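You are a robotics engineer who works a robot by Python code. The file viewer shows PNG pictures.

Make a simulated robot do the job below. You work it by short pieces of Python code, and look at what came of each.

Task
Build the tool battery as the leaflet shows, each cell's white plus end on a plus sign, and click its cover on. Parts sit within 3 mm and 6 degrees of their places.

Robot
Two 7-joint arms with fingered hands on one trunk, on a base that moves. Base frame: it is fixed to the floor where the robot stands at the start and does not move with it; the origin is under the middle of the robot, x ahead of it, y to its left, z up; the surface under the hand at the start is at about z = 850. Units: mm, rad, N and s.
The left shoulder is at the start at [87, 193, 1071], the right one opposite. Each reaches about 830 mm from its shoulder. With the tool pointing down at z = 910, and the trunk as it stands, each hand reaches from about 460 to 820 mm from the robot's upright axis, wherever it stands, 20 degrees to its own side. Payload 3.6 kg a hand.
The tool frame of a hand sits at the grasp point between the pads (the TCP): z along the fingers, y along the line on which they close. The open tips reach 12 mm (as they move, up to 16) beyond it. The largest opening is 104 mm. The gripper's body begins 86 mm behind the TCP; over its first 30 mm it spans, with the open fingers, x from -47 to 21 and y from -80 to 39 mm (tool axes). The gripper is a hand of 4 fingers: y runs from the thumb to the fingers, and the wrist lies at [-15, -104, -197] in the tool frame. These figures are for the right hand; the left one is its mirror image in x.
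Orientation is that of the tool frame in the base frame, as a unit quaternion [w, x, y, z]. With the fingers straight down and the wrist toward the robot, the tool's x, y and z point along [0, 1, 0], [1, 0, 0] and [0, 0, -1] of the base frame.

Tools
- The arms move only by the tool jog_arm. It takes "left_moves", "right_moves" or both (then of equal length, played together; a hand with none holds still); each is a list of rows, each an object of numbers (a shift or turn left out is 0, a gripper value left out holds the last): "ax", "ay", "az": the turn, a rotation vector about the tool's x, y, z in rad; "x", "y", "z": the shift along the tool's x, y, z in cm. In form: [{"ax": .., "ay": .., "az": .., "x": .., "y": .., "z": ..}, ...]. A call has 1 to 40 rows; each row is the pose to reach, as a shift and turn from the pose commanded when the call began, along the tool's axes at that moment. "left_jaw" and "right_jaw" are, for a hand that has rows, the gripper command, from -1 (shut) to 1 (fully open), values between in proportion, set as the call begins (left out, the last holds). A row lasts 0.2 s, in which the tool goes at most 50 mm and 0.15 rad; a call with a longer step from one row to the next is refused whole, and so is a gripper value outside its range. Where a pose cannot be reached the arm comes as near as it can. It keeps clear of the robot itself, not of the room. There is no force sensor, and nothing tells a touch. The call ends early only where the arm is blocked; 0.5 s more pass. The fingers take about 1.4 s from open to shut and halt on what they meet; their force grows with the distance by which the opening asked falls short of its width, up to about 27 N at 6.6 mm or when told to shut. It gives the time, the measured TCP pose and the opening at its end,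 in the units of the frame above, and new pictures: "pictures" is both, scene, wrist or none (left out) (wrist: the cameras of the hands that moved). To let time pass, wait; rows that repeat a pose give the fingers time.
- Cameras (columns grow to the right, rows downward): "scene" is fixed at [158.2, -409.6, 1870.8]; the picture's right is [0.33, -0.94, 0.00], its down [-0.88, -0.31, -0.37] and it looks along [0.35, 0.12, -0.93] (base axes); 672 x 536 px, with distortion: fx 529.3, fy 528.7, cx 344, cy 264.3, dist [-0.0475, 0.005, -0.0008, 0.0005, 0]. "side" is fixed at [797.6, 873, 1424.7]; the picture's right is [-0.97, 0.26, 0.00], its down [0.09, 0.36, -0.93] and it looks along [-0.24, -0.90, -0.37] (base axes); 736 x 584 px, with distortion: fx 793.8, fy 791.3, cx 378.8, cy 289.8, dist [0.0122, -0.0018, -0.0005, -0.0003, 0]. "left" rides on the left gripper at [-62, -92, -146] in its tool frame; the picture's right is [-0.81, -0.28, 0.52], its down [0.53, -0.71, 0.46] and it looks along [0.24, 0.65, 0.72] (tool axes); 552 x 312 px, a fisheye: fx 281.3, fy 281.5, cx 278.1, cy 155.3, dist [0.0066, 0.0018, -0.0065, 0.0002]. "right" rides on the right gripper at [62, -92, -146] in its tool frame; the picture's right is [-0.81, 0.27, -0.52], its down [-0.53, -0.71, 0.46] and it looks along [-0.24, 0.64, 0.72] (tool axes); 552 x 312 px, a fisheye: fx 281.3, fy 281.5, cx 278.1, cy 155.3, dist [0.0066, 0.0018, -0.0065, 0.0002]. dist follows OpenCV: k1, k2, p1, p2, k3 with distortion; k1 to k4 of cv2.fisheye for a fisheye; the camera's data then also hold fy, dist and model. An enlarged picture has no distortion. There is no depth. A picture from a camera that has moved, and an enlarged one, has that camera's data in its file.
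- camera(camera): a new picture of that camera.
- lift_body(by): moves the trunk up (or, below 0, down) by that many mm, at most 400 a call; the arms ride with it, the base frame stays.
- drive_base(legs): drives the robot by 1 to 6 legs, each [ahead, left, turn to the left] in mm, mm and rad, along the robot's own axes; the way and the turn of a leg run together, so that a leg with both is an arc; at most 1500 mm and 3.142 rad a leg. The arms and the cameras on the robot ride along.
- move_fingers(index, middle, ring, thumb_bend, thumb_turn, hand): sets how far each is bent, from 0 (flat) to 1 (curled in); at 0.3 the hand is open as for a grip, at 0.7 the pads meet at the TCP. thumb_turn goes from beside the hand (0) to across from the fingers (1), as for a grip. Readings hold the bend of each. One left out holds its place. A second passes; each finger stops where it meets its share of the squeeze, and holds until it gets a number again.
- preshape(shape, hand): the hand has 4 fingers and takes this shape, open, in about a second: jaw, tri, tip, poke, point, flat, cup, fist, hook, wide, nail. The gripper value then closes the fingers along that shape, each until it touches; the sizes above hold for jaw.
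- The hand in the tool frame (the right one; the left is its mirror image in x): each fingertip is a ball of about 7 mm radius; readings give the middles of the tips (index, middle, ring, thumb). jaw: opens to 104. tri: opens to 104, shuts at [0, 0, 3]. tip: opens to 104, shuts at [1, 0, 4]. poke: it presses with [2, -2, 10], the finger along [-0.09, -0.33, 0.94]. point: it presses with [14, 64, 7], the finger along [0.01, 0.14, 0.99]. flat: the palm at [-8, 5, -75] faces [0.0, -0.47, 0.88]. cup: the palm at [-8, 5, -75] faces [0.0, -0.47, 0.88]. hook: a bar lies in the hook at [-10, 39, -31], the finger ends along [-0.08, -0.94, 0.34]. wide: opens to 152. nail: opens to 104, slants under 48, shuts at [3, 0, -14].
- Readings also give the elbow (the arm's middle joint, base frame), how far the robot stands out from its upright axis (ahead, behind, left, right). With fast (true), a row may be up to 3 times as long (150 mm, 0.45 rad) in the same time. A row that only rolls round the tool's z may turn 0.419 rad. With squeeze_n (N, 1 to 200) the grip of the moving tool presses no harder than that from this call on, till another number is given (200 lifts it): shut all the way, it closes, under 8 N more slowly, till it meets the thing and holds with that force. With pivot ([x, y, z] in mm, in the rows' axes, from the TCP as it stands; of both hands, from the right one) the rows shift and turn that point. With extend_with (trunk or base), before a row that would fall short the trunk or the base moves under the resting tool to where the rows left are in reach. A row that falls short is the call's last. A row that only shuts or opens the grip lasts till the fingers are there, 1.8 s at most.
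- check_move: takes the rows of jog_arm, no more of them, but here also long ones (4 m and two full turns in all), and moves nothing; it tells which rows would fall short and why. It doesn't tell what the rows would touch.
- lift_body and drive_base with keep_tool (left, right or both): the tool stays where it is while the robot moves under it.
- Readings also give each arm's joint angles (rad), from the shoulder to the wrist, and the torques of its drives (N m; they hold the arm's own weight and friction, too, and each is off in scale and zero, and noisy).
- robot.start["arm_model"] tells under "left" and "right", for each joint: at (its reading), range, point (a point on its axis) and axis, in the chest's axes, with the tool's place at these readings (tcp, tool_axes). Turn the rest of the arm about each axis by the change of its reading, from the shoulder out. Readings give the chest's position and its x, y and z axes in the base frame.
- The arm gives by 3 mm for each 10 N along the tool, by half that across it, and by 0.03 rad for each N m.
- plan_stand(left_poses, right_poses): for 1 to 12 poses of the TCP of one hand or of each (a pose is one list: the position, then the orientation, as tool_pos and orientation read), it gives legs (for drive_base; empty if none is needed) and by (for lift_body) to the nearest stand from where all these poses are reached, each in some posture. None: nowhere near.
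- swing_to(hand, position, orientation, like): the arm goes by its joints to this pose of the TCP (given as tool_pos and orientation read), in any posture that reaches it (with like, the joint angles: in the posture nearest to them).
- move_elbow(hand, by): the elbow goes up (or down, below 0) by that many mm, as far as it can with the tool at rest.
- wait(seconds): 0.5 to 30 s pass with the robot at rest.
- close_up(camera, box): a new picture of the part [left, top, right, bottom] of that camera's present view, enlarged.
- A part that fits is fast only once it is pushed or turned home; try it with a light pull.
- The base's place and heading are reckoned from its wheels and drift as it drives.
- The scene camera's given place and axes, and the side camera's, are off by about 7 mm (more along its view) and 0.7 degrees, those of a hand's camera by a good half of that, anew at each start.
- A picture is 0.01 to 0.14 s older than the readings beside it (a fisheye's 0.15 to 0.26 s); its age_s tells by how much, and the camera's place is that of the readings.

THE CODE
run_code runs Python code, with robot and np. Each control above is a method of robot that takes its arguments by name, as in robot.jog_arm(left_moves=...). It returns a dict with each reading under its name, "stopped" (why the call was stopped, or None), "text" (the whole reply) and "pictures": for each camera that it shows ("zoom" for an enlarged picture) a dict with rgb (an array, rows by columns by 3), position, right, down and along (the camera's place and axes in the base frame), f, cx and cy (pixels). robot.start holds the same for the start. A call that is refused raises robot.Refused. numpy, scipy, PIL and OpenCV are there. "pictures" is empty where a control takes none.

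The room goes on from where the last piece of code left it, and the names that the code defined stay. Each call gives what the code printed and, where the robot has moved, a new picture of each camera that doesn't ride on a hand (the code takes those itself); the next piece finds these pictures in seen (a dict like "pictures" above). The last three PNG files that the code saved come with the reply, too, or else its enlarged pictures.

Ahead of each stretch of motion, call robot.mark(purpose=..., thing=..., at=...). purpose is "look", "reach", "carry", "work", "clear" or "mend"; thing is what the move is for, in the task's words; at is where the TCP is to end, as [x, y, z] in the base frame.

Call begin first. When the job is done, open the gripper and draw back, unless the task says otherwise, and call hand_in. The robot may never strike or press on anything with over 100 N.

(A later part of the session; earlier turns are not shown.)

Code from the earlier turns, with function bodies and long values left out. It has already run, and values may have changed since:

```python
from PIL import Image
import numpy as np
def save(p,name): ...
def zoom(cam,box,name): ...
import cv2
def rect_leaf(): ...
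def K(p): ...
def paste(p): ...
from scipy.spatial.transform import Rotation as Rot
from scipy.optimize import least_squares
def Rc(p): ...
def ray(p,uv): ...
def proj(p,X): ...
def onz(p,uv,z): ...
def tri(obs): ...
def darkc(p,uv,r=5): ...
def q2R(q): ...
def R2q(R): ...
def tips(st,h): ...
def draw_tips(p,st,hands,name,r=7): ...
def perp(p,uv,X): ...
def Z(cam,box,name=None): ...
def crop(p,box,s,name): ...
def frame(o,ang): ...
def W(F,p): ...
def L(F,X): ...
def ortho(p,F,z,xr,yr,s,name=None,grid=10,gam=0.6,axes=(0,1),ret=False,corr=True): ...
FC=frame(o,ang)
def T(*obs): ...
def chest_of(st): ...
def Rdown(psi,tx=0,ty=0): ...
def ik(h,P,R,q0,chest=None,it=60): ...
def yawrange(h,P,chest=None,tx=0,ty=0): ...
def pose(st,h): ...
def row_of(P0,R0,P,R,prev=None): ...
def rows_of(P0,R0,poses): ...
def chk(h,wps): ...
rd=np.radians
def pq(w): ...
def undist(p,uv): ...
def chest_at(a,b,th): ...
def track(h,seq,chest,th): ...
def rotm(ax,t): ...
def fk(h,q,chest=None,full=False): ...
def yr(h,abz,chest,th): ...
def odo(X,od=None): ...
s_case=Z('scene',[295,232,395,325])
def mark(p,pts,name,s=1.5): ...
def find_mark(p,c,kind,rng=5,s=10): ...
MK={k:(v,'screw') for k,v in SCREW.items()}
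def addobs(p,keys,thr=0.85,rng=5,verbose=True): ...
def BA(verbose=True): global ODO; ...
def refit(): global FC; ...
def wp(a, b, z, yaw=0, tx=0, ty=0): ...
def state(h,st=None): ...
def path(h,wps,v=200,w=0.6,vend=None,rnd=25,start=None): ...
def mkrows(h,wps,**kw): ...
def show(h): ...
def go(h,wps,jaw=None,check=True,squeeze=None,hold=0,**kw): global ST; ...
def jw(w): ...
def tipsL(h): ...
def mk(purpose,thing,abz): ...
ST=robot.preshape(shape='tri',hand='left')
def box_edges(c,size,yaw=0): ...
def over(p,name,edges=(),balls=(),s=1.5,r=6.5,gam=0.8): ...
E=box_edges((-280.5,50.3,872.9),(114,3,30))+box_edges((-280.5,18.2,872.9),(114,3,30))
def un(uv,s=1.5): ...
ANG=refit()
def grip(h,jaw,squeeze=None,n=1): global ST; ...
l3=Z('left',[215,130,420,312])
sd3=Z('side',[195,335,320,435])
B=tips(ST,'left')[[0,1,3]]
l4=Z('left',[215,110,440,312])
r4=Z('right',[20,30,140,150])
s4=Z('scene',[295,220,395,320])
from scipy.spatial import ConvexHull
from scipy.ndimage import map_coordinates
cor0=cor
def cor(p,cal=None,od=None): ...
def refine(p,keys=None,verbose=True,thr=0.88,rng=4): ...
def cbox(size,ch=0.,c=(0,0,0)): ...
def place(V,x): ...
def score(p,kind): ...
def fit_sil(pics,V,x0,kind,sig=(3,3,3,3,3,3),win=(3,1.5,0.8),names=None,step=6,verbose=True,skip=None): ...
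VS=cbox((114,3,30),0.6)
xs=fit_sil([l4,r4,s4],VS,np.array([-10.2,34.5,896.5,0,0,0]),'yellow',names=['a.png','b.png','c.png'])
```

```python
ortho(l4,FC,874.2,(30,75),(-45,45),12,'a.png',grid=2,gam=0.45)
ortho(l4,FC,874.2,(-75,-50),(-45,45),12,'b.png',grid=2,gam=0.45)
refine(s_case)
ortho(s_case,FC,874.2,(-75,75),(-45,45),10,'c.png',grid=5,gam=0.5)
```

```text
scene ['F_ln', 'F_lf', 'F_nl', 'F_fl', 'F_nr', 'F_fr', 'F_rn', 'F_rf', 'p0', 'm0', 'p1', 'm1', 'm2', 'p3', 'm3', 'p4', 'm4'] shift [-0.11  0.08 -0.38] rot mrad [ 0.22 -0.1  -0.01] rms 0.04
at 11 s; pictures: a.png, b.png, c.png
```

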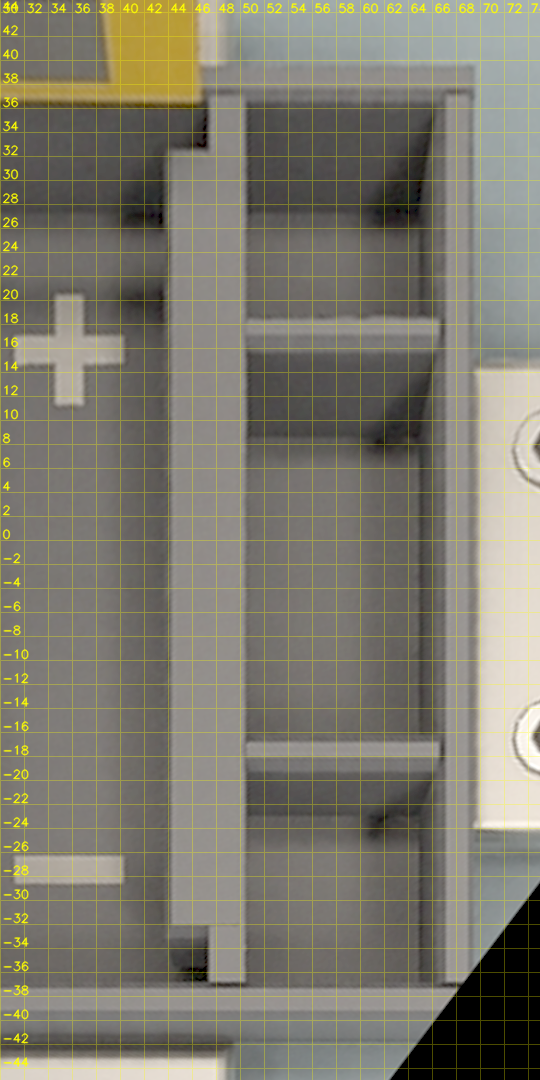

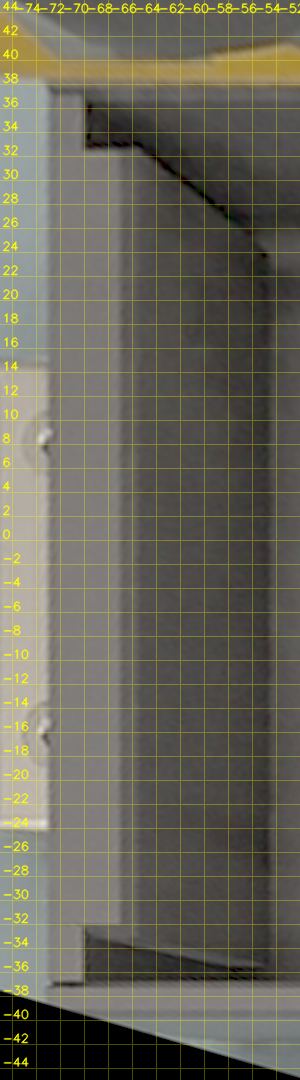

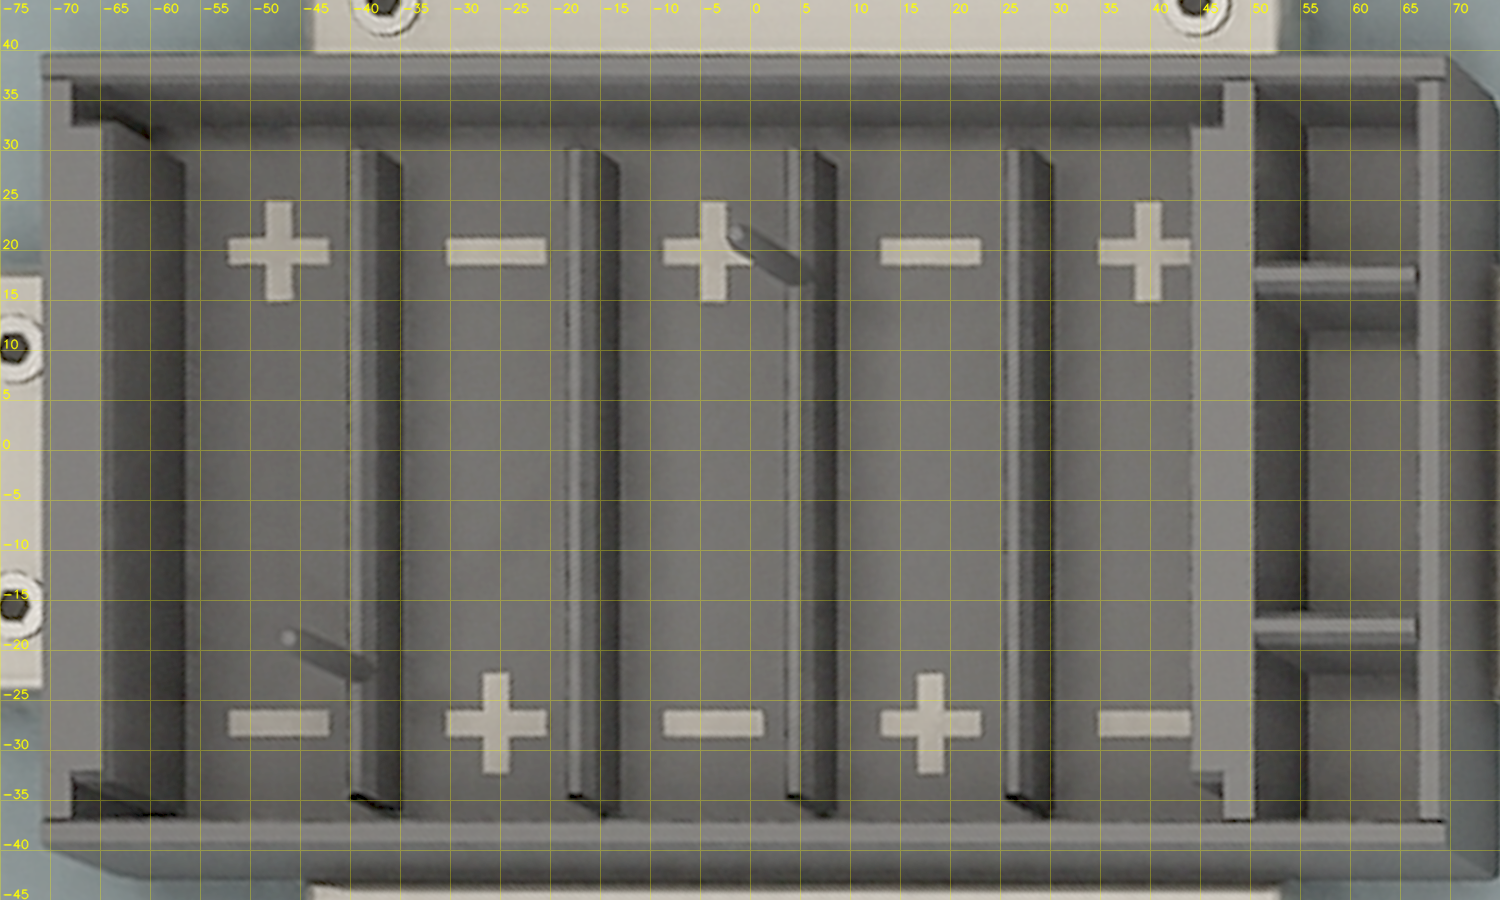

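```python
def tool_for(h,x,g,st=None):
    s=state(h,st); P,R=wp(*s); Rx=Rot.from_rotvec(rd(np.array(x[3:6]))).as_matrix(); Rg=Rot.from_rotvec(rd(np.array(g[3:6]))).as_matrix()
    D=Rg@Rx.T; Pl=np.array(g[:3])+D@(s[:3]-x[:3]); Rl=D@FC[1].T@R
    yaw=np.degrees(np.arctan2(Rl[1,1],Rl[0,1]))-90; yaw=(yaw-s[3]+180)%360-180+s[3]
    rv=np.degrees(Rot.from_matrix(Rdown(rd(ANG+90+yaw)).T@FC[1]@Rl).as_rotvec())
    return np.array(list(Pl)+[yaw,rv[0],rv[1]])
def look(boxes,verbose=False):
    out=[]
    for c,b in boxes:
        p=Z(c,b); refine(p,verbose=verbose); out.append(p)
    return out
t=tool_for('left',xs,np.array([-10.25,34.85,891.0,0,0,0])); print(t)
go('left',[t],v=40)
BX=[('left',[215,110,440,312]),('right',[20,30,140,150]),('scene',[295,220,395,320])]
ps=look(BX,True)
xs=fit_sil(ps,VS,np.array([-10.25,34.85,891,0,0,0]),'yellow',names=['a.png','b.png'])
print('bottom corners',L(FC,place(np.array([[-57,0,-15],[57,0,-15]]),xs)))
```

```text
[-13.12  34.8  899.16   0.3   -1.99  -0.14]
4 rows left t 12.4 [-11.71  35.22 899.7    0.5   -2.01  -0.31] w 0.1 q [1.854, 0.536, -1.126, 1.981, 0.752, -1.714, 1.183] stopped None
left ['F_nr', 'F_rn', 'F_rf', 'p0', 'm0', 'p1', 'm1', 'p2', 'm2', 'p3', 'm3', 'p4', 'm4'] shift [ 0.95  3.64 -0.56] rot mrad [ 0.24 -0.09  3.44] rms 0.04
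right ['F_nl', 'F_nr', 'F_rn', 'F_rf', 'T_fr', 'p0', 'm0', 'p1', 'm1', 'p2', 'm2', 'p3', 'm3'] shift [ 0.1   1.29 -0.05] rot mrad [-0.53 -0.55  0.29] rms 0.05
scene ['F_nr', 'F_fr', 'F_rn', 'F_rf', 'p3', 'm3', 'p4', 'm4'] shift [-0.15  0.12 -0.32] rot mrad [-0.01 -0.02 -0.1 ] rms 0.04
fit [ -8.73  35.82 890.85   0.45  -0.71  -0.22] n [94, 72, 51] med 0.19 mean -0.03 sd [0.1  0.09 0.15 0.2  0.19 0.11]
bottom corners [[-65.54  36.15 875.15]
 [ 48.45  35.72 876.56]]
at 12 s; pictures: scene, side, a.png, b.png
```

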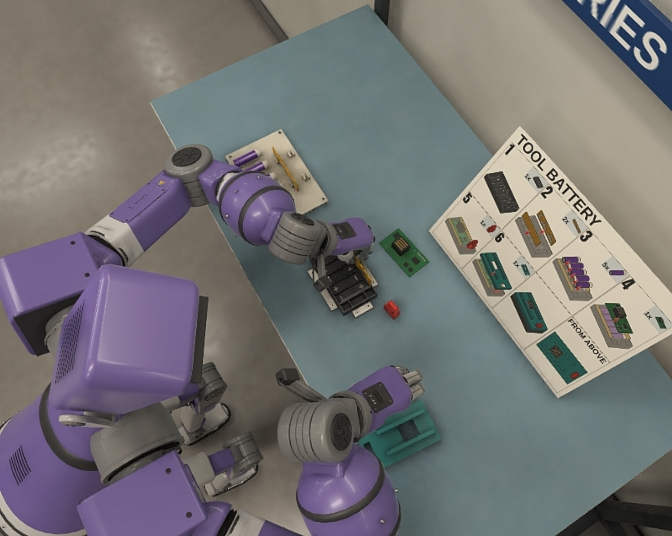

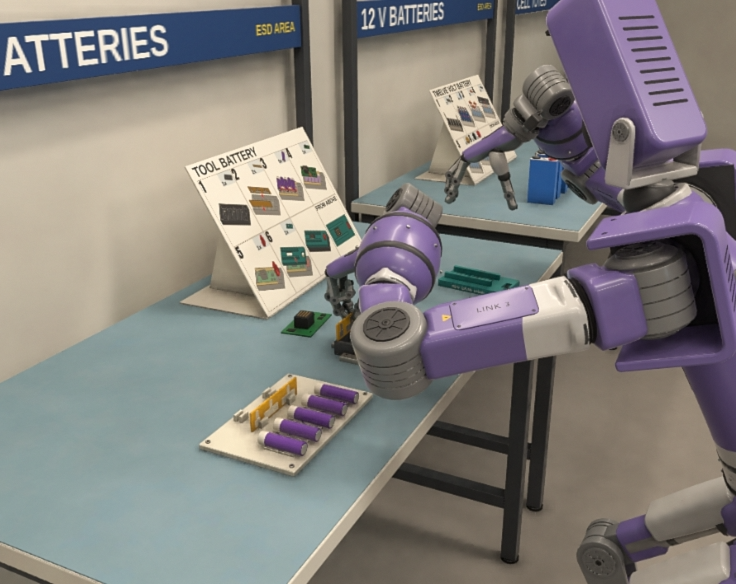

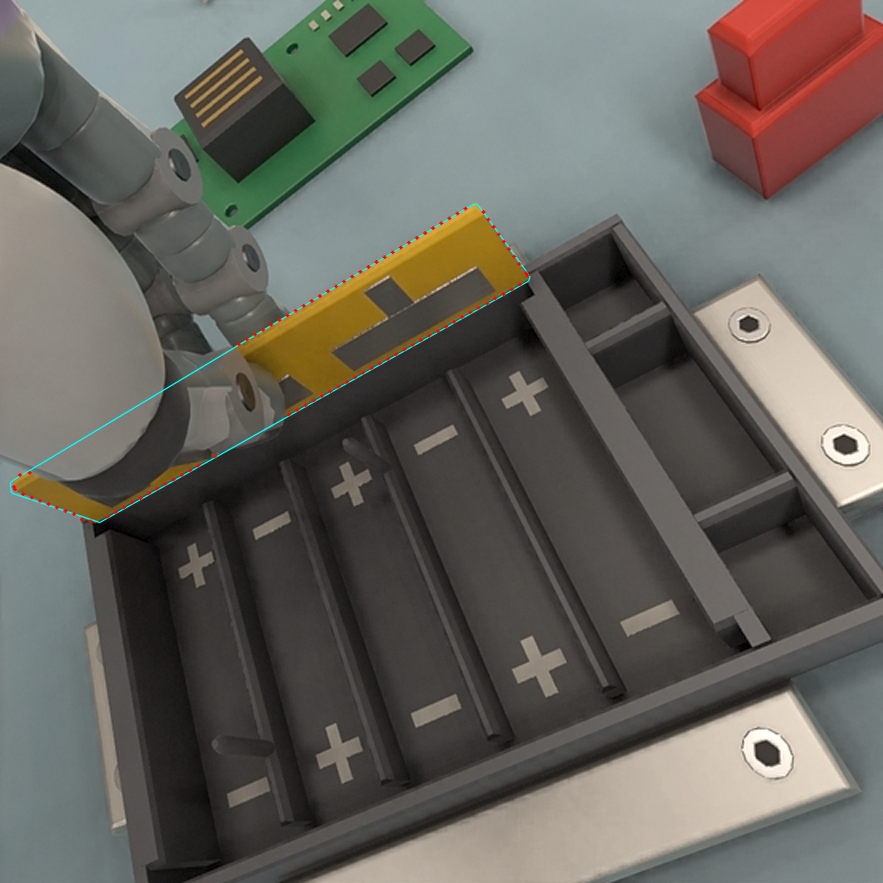

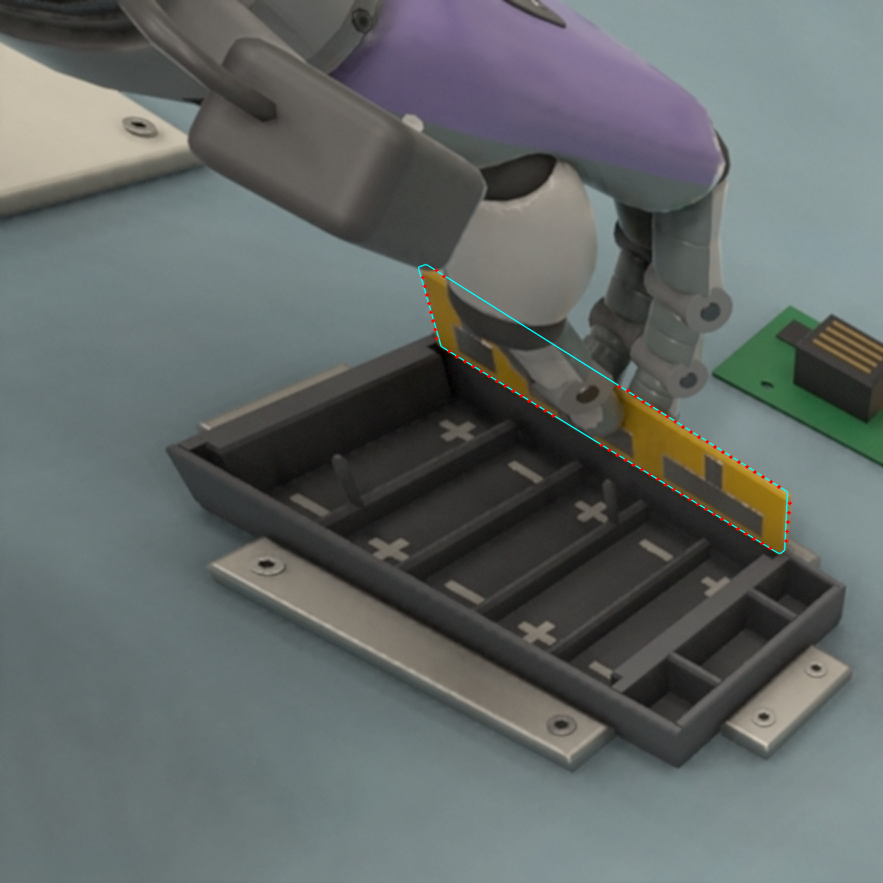

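```python
t=tool_for('left',xs,np.array([-10.25,34.85,890.3,0,-0.1,0])); print(t)
go('left',[t],v=40)
ps=look(BX,True)
xs=fit_sil(ps,VS,np.array([-10.25,34.85,890.3,0,0,0]),'yellow')
print('bottom corners',L(FC,place(np.array([[-57,0,-15],[57,0,-15]]),xs)))
```

```text
[-13.13  34.31 899.19   0.7   -1.57   0.31]
2 rows left t 12.9 [-12.16  34.83 899.7    0.49  -1.69   0.09] w 0.1 q [1.857, 0.536, -1.124, 1.976, 0.761, -1.719, 1.178] stopped None
left ['F_nr', 'F_rn', 'F_rf', 'p0', 'm0', 'p1', 'm1', 'p2', 'm2', 'p3', 'm3', 'p4', 'm4'] shift [ 2.63  2.54 -1.48] rot mrad [ 4.53 -2.85  0.13] rms 0.06
right ['F_nl', 'F_nr', 'F_rn', 'F_rf', 'T_fr', 'p0', 'm0', 'p1', 'm1', 'p2', 'm2', 'p3', 'm3'] shift [0.21 1.15 0.05] rot mrad [-0.44 -0.56  0.24] rms 0.06
scene ['F_nr', 'F_fr', 'F_rn', 'F_rf', 'p3', 'm3', 'p4', 'm4'] shift [-0.15  0.12 -0.32] rot mrad [-0.01 -0.02 -0.1 ] rms 0.04
fit [ -8.89  35.45 890.57  -0.06  -0.47  -0.26] n [94, 73, 55] med 0.17 mean -0.10 sd [0.08 0.07 0.13 0.15 0.18 0.1 ]
bottom corners [[-65.77  35.69 875.11]
 [ 48.23  35.17 876.04]]
at 13 s; pictures: scene, side, 094_zoom.png, 095_zoom.png, 096_zoom.png
```

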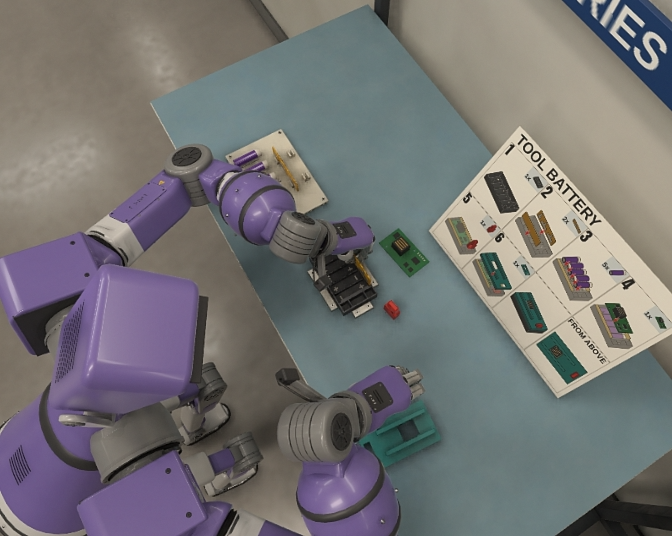

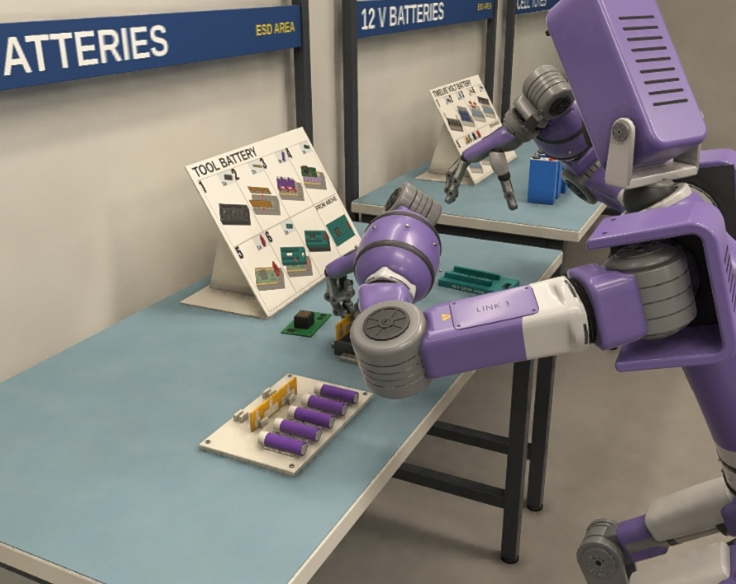

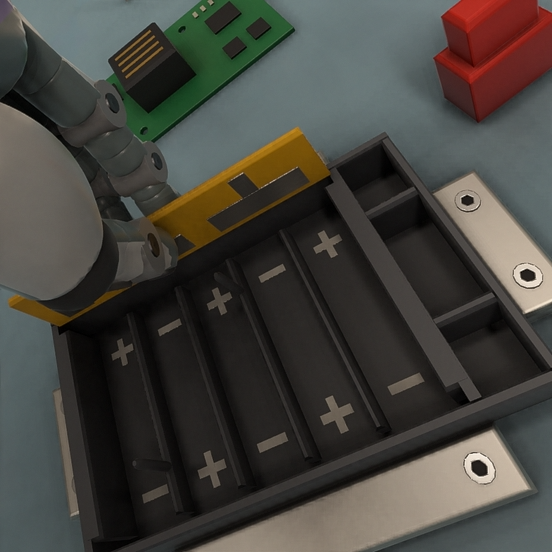

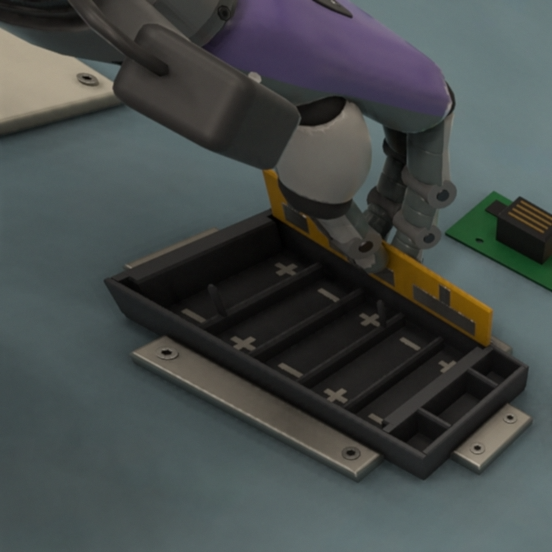

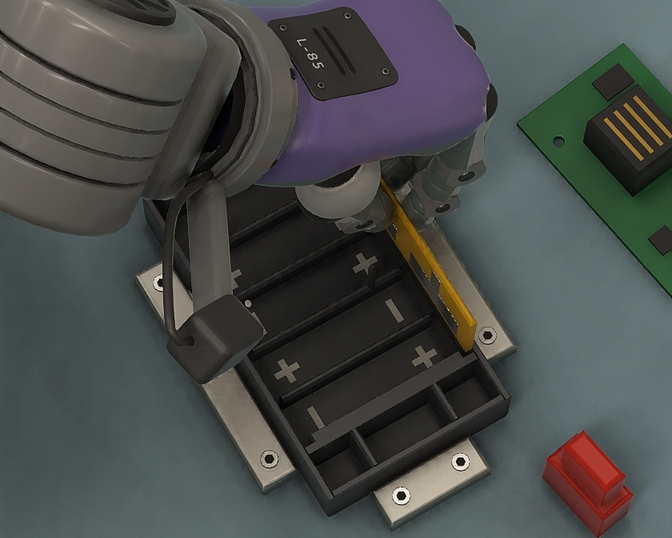

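```python
t=tool_for('left',xs,np.array([-10.35,34.85,889.3,0,-0.4,0])); print(t)
go('left',[t],v=40)
ps=look(BX,False)
xs=fit_sil(ps,VS,np.array([-10.25,34.85,889.5,0,0,0]),'yellow',names=['a.png'])
print('bottom corners',L(FC,place(np.array([[-57,0,-15],[57,0,-15]]),xs)))
```

```text
[-13.61  34.21 898.43   0.74  -1.75   0.16]
2 rows left t 13.6 [-13.94  32.28 899.1    1.1   -1.84   0.4 ] w 0.1 q [1.855, 0.536, -1.129, 1.986, 0.75, -1.73, 1.189] stopped None
fit [-11.19  33.94 889.26   0.53   0.5   -0.03] n [93, 69, 52] med 0.15 mean -0.02 sd [0.09 0.08 0.14 0.15 0.19 0.09]
bottom corners [[-68.32  34.11 874.76]
 [ 45.67  34.05 873.76]]
at 14 s; pictures: scene, side, a.png
```

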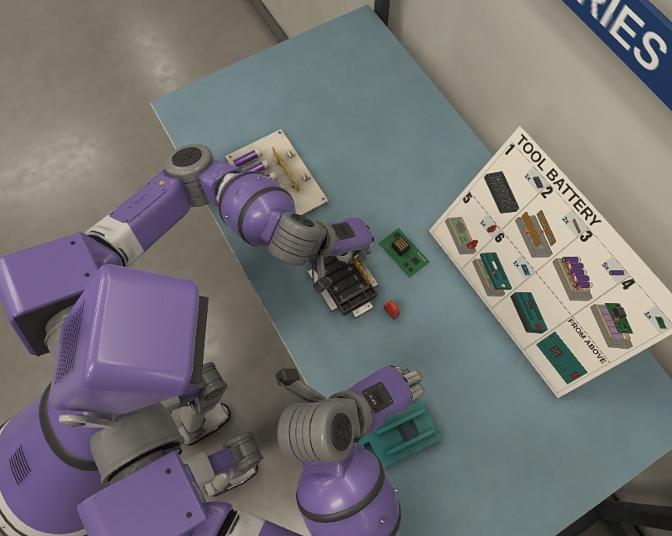

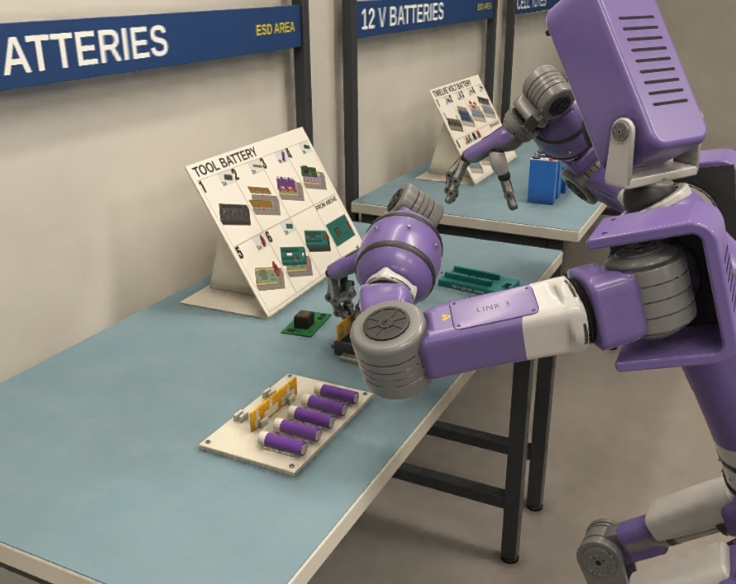

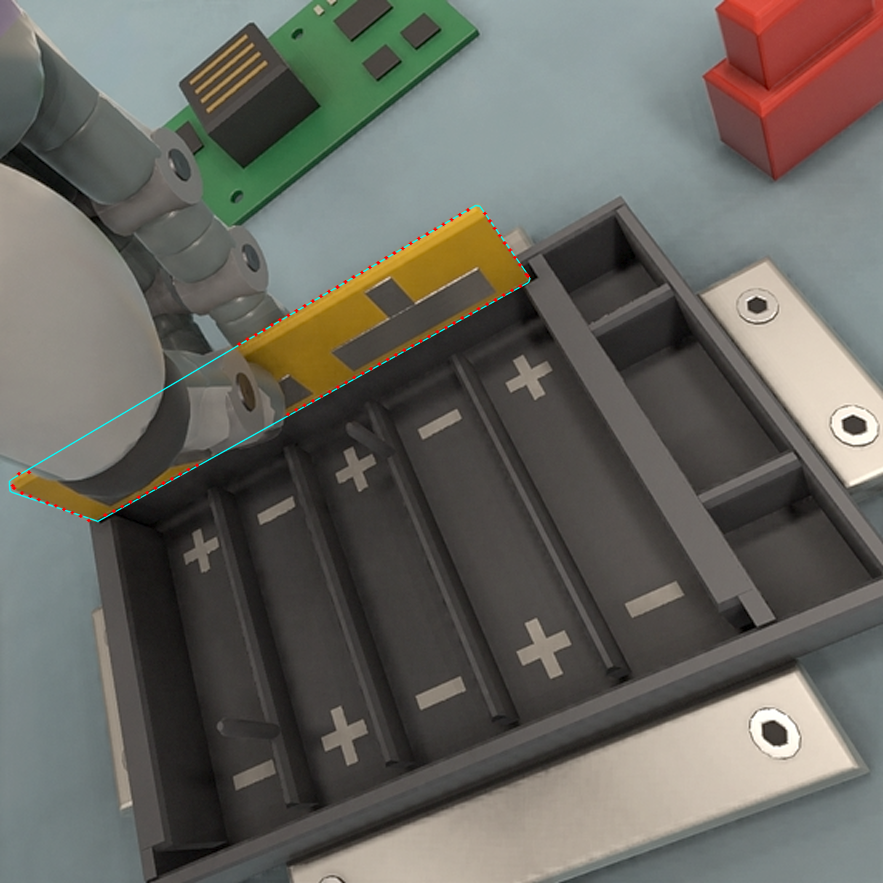

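```python
t1=tool_for('left',xs,np.array([-9.9,34.8,888.9,0.3,0.6,0])); t2=tool_for('left',xs,np.array([-10.0,34.8,884.5,0.3,0.4,0]))
go('left',[t1,t2],v=10,rnd=0.5)
ps=look(BX,False)
xs=fit_sil(ps,VS,np.array([-10.25,34.85,884.5,0,0,0]),'yellow',names=['a.png','b.png'])
print('bottom corners',L(FC,place(np.array([[-57,0,-15],[57,0,-15]]),xs)))
```

```text
6 rows left t 14.9 [-13.21  35.91 895.3    0.95  -1.17   0.33] w 0.1 q [1.85, 0.531, -1.129, 1.969, 0.754, -1.724, 1.182] stopped None
fit [-10.25  34.69 885.24   0.31   3.7    0.32] n [89, 69, 46] med 0.08 mean -0.00 sd [0.08 0.08 0.13 0.12 0.16 0.08]
bottom corners [[-68.1   34.45 873.95]
 [ 45.66  35.1  866.6 ]]
at 15 s; pictures: scene, side, a.png, b.png
```

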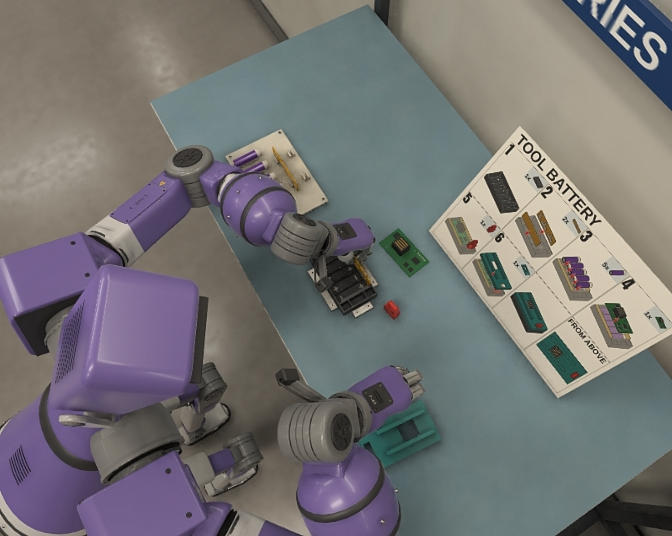

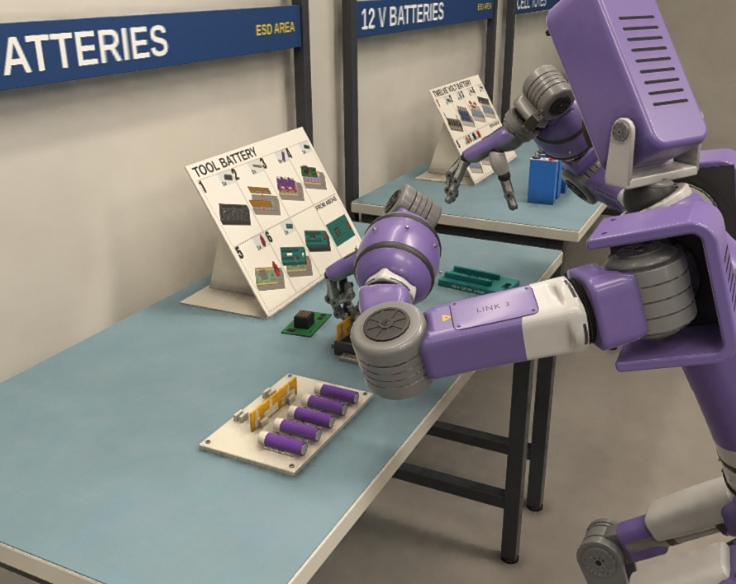

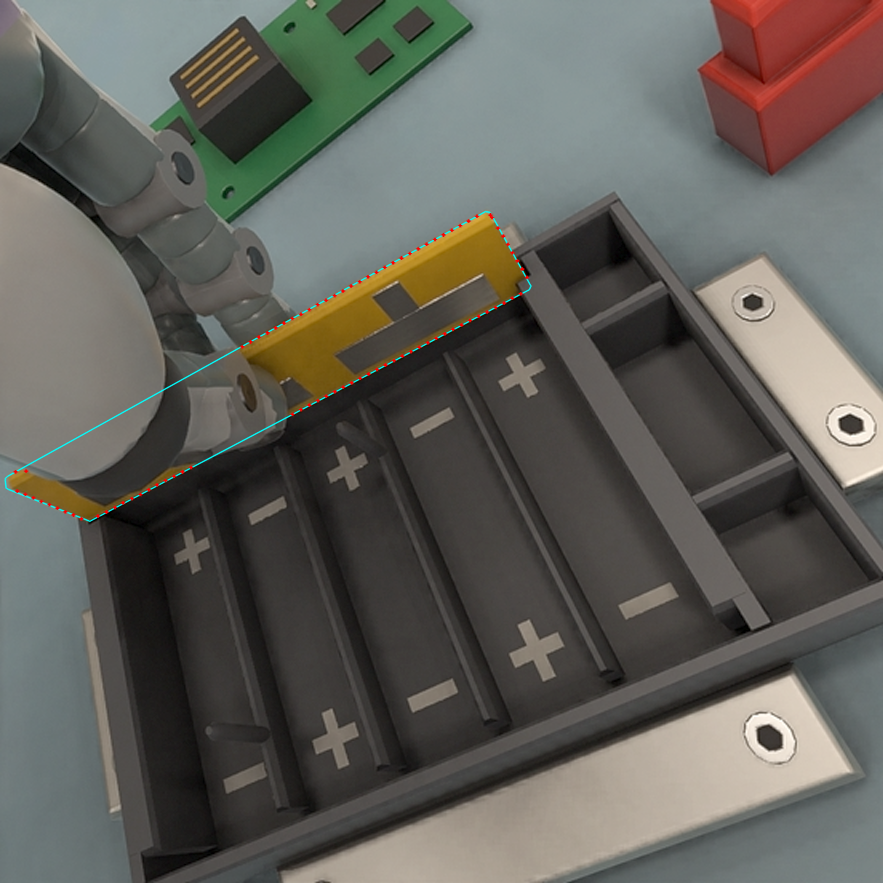

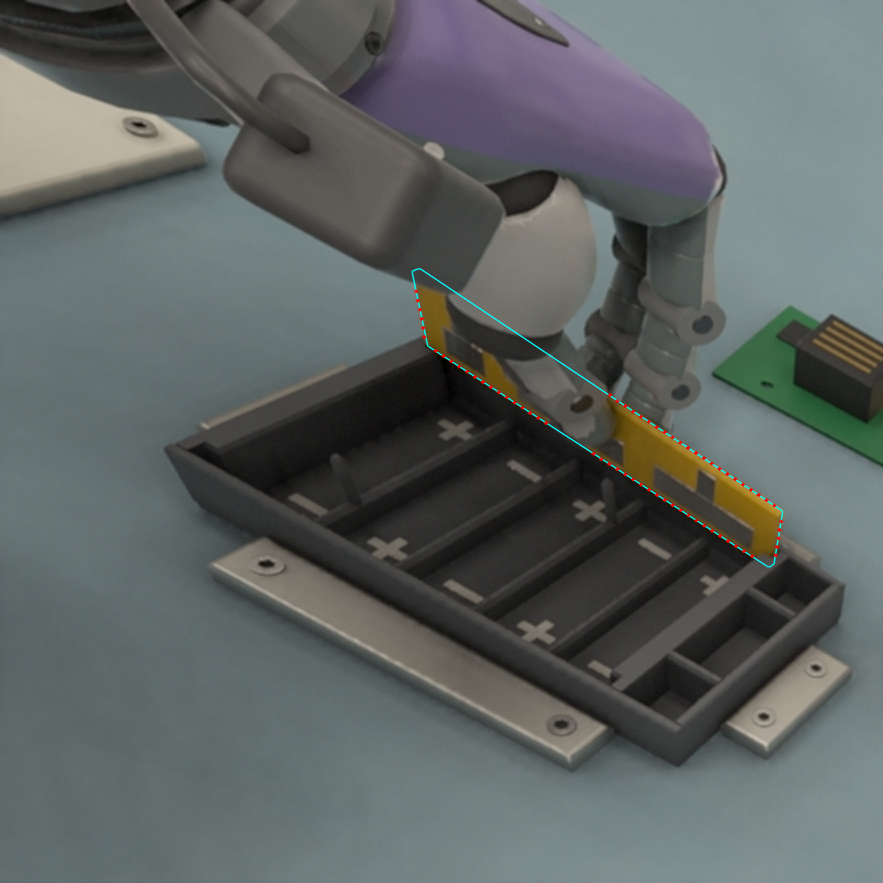

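```python
t1=tool_for('left',xs,np.array([-8.2,34.8,885.6,0.3,3.3,0.2])); t2=tool_for('left',xs,np.array([-8.8,34.8,881.0,0.3,0.0,0.1]))
go('left',[t1,t2],v=10,w=0.08,rnd=0.5)
ps=look(BX,False)
xs=fit_sil(ps,VS,np.array([-10.25,34.85,881.5,0,0.5,0]),'yellow',names=['a.png','b.png'])
print('bottom corners',L(FC,place(np.array([[-57,0,-15],[57,0,-15]]),xs)))
```

```text
7 rows left t 16.6 [-13.36  35.78 888.7    0.89  -1.25  -3.25] w 0.1 q [1.81, 0.56, -1.101, 1.984, 0.757, -1.667, 1.192] stopped None
fit [ -9.84  35.1  878.7    0.02  -2.02  -0.25] n [89, 68, 46] med 0.08 mean -0.01 sd [0.08 0.07 0.13 0.12 0.18 0.1 ]
bottom corners [[-66.27  35.36 861.71]
 [ 47.66  34.86 865.72]]
at 17 s; pictures: scene, side, a.png, b.png
```

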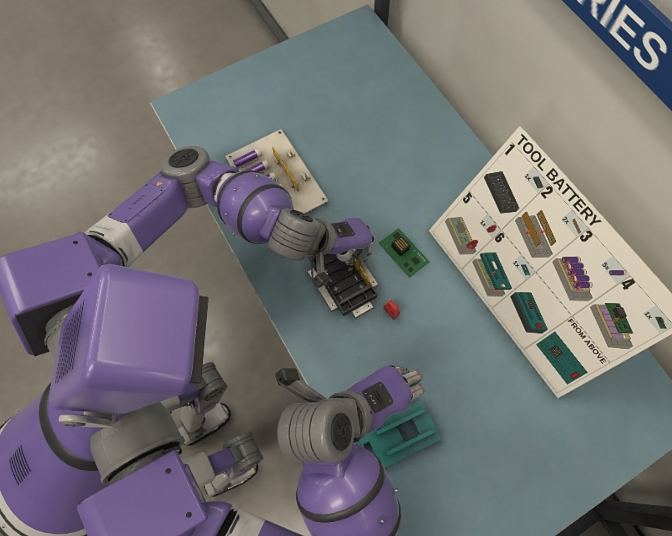

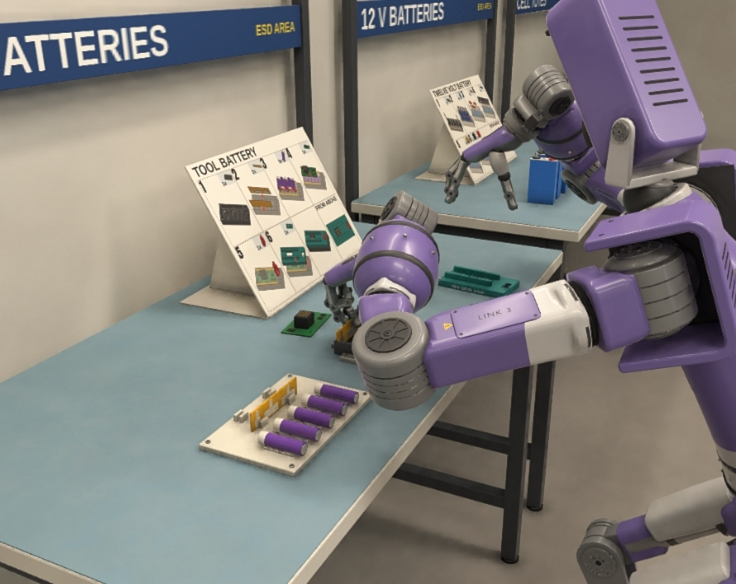

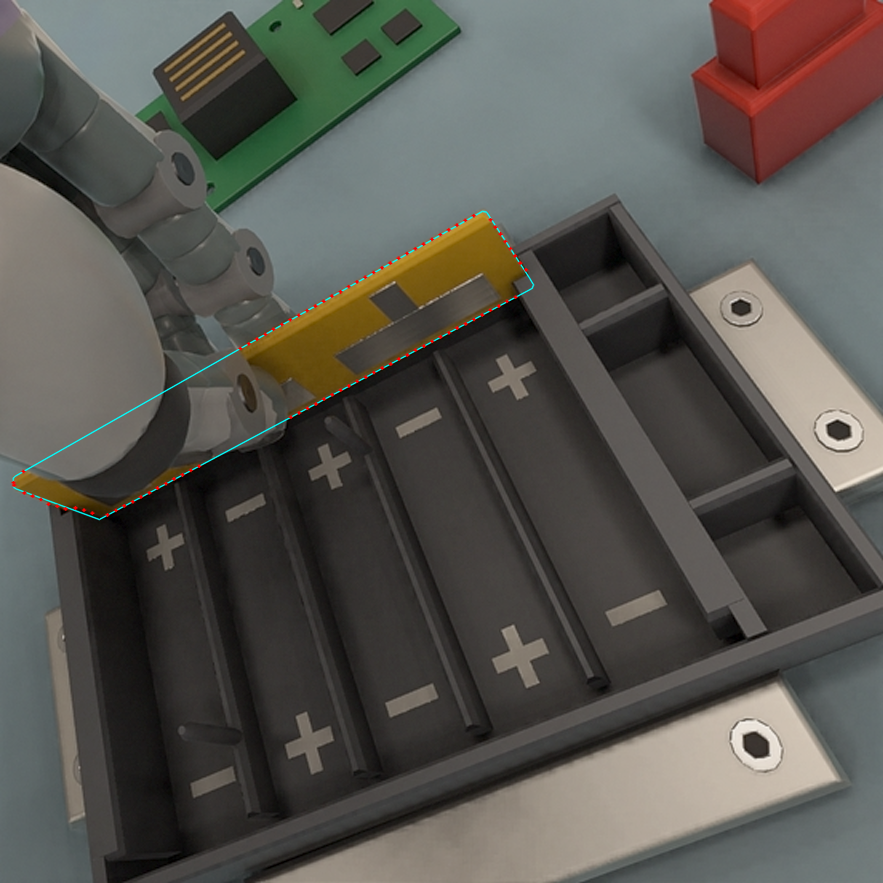

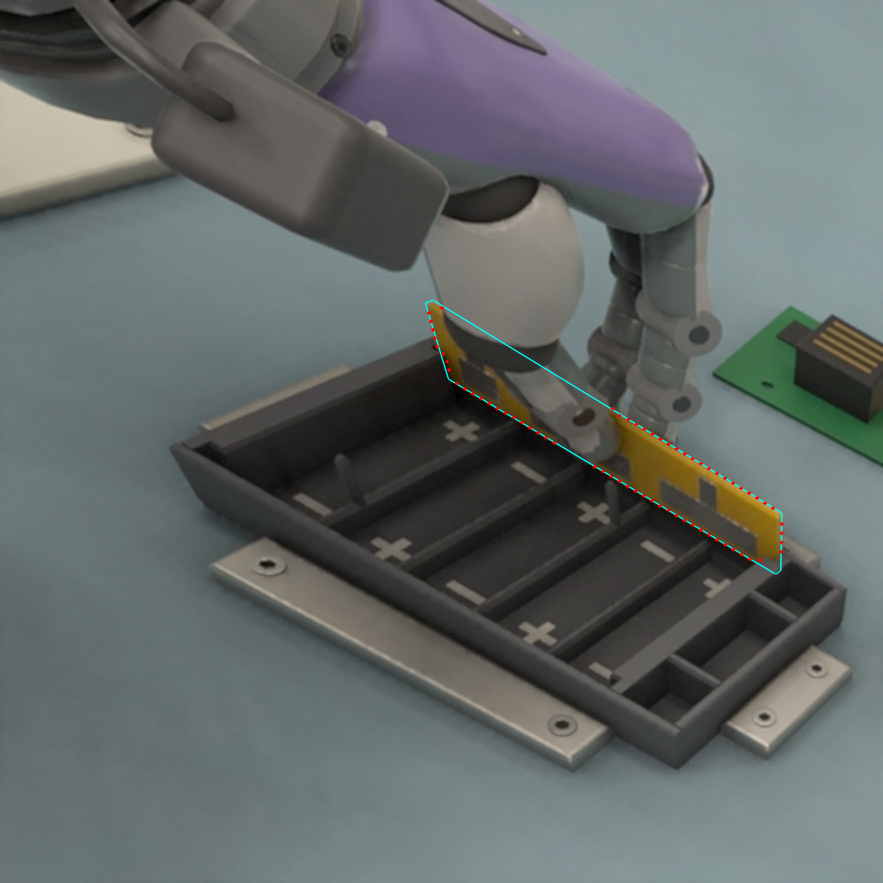

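```python
t=tool_for('left',xs,np.array([-11.0,34.9,873.3,0,0,0])); print(t)
go('left',[t],v=15,w=0.08)
ps=look(BX,False)
xs=fit_sil(ps,VS,np.array([-10.25,34.85,873.3,0,0,0]),'yellow')
mk('clear','contact strip',t)
grip('left',jw(12))
ps=look(BX,True)
xs=fit_sil(ps,VS,np.array([-10.25,34.85,869.3,0,0,0]),'yellow',names=['a.png','b.png'])
```

```text
[-14.18  35.56 883.41   1.13  -1.27  -1.24]
5 rows left t 18.0 [-12.92  34.32 884.5    1.22  -1.21  -1.46] w 0.1 q [1.813, 0.548, -1.122, 1.981, 0.735, -1.686, 1.194] stopped None
fit [-10.58  35.17 874.02   0.28  -1.32   0.07] n [90, 63, 44] med 0.07 mean -0.05 sd [0.08 0.08 0.15 0.12 0.2  0.1 ]
left t 19.3 [-14.38  33.73 882.9    1.12  -1.31  -1.51] w 11.2 q [1.812, 0.548, -1.122, 1.981, 0.735, -1.686, 1.194] stopped None
[[-8.8, 12.7, 4.3], [8.7, 13.2, 4.3], [25.5, -6.0, -56.0], [0.0, -14.2, 2.5]]
left ['F_nr', 'F_rn', 'F_rf', 'm0', 'p1', 'p2', 'm2', 'p3', 'm3', 'p4', 'm4'] shift [ 1.17  2.23 -2.24] rot mrad [ 5.33  2.44 -0.27] rms 0.16
right ['F_nl', 'F_nr', 'F_rn', 'F_rf', 'p0', 'm0', 'p1', 'm1', 'p2', 'm2', 'p3', 'm3'] shift [ 0.1   1.75 -0.38] rot mrad [ 3.63 -2.66 -4.15] rms 0.19
scene ['F_nr', 'F_fr', 'F_rn', 'F_rf', 'p3', 'm3', 'p4', 'm4'] shift [-0.19  0.51 -1.19] rot mrad [ 0.32 -0.31 -1.11] rms 0.22
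fit [-10.49  34.36 868.83   2.19   0.83   0.22] n [61, 46, 37] med 0.09 mean 0.01 sd [0.17 0.17 0.28 0.14 0.48 0.26]
at 19 s; pictures: scene, side, a.png, b.png
```

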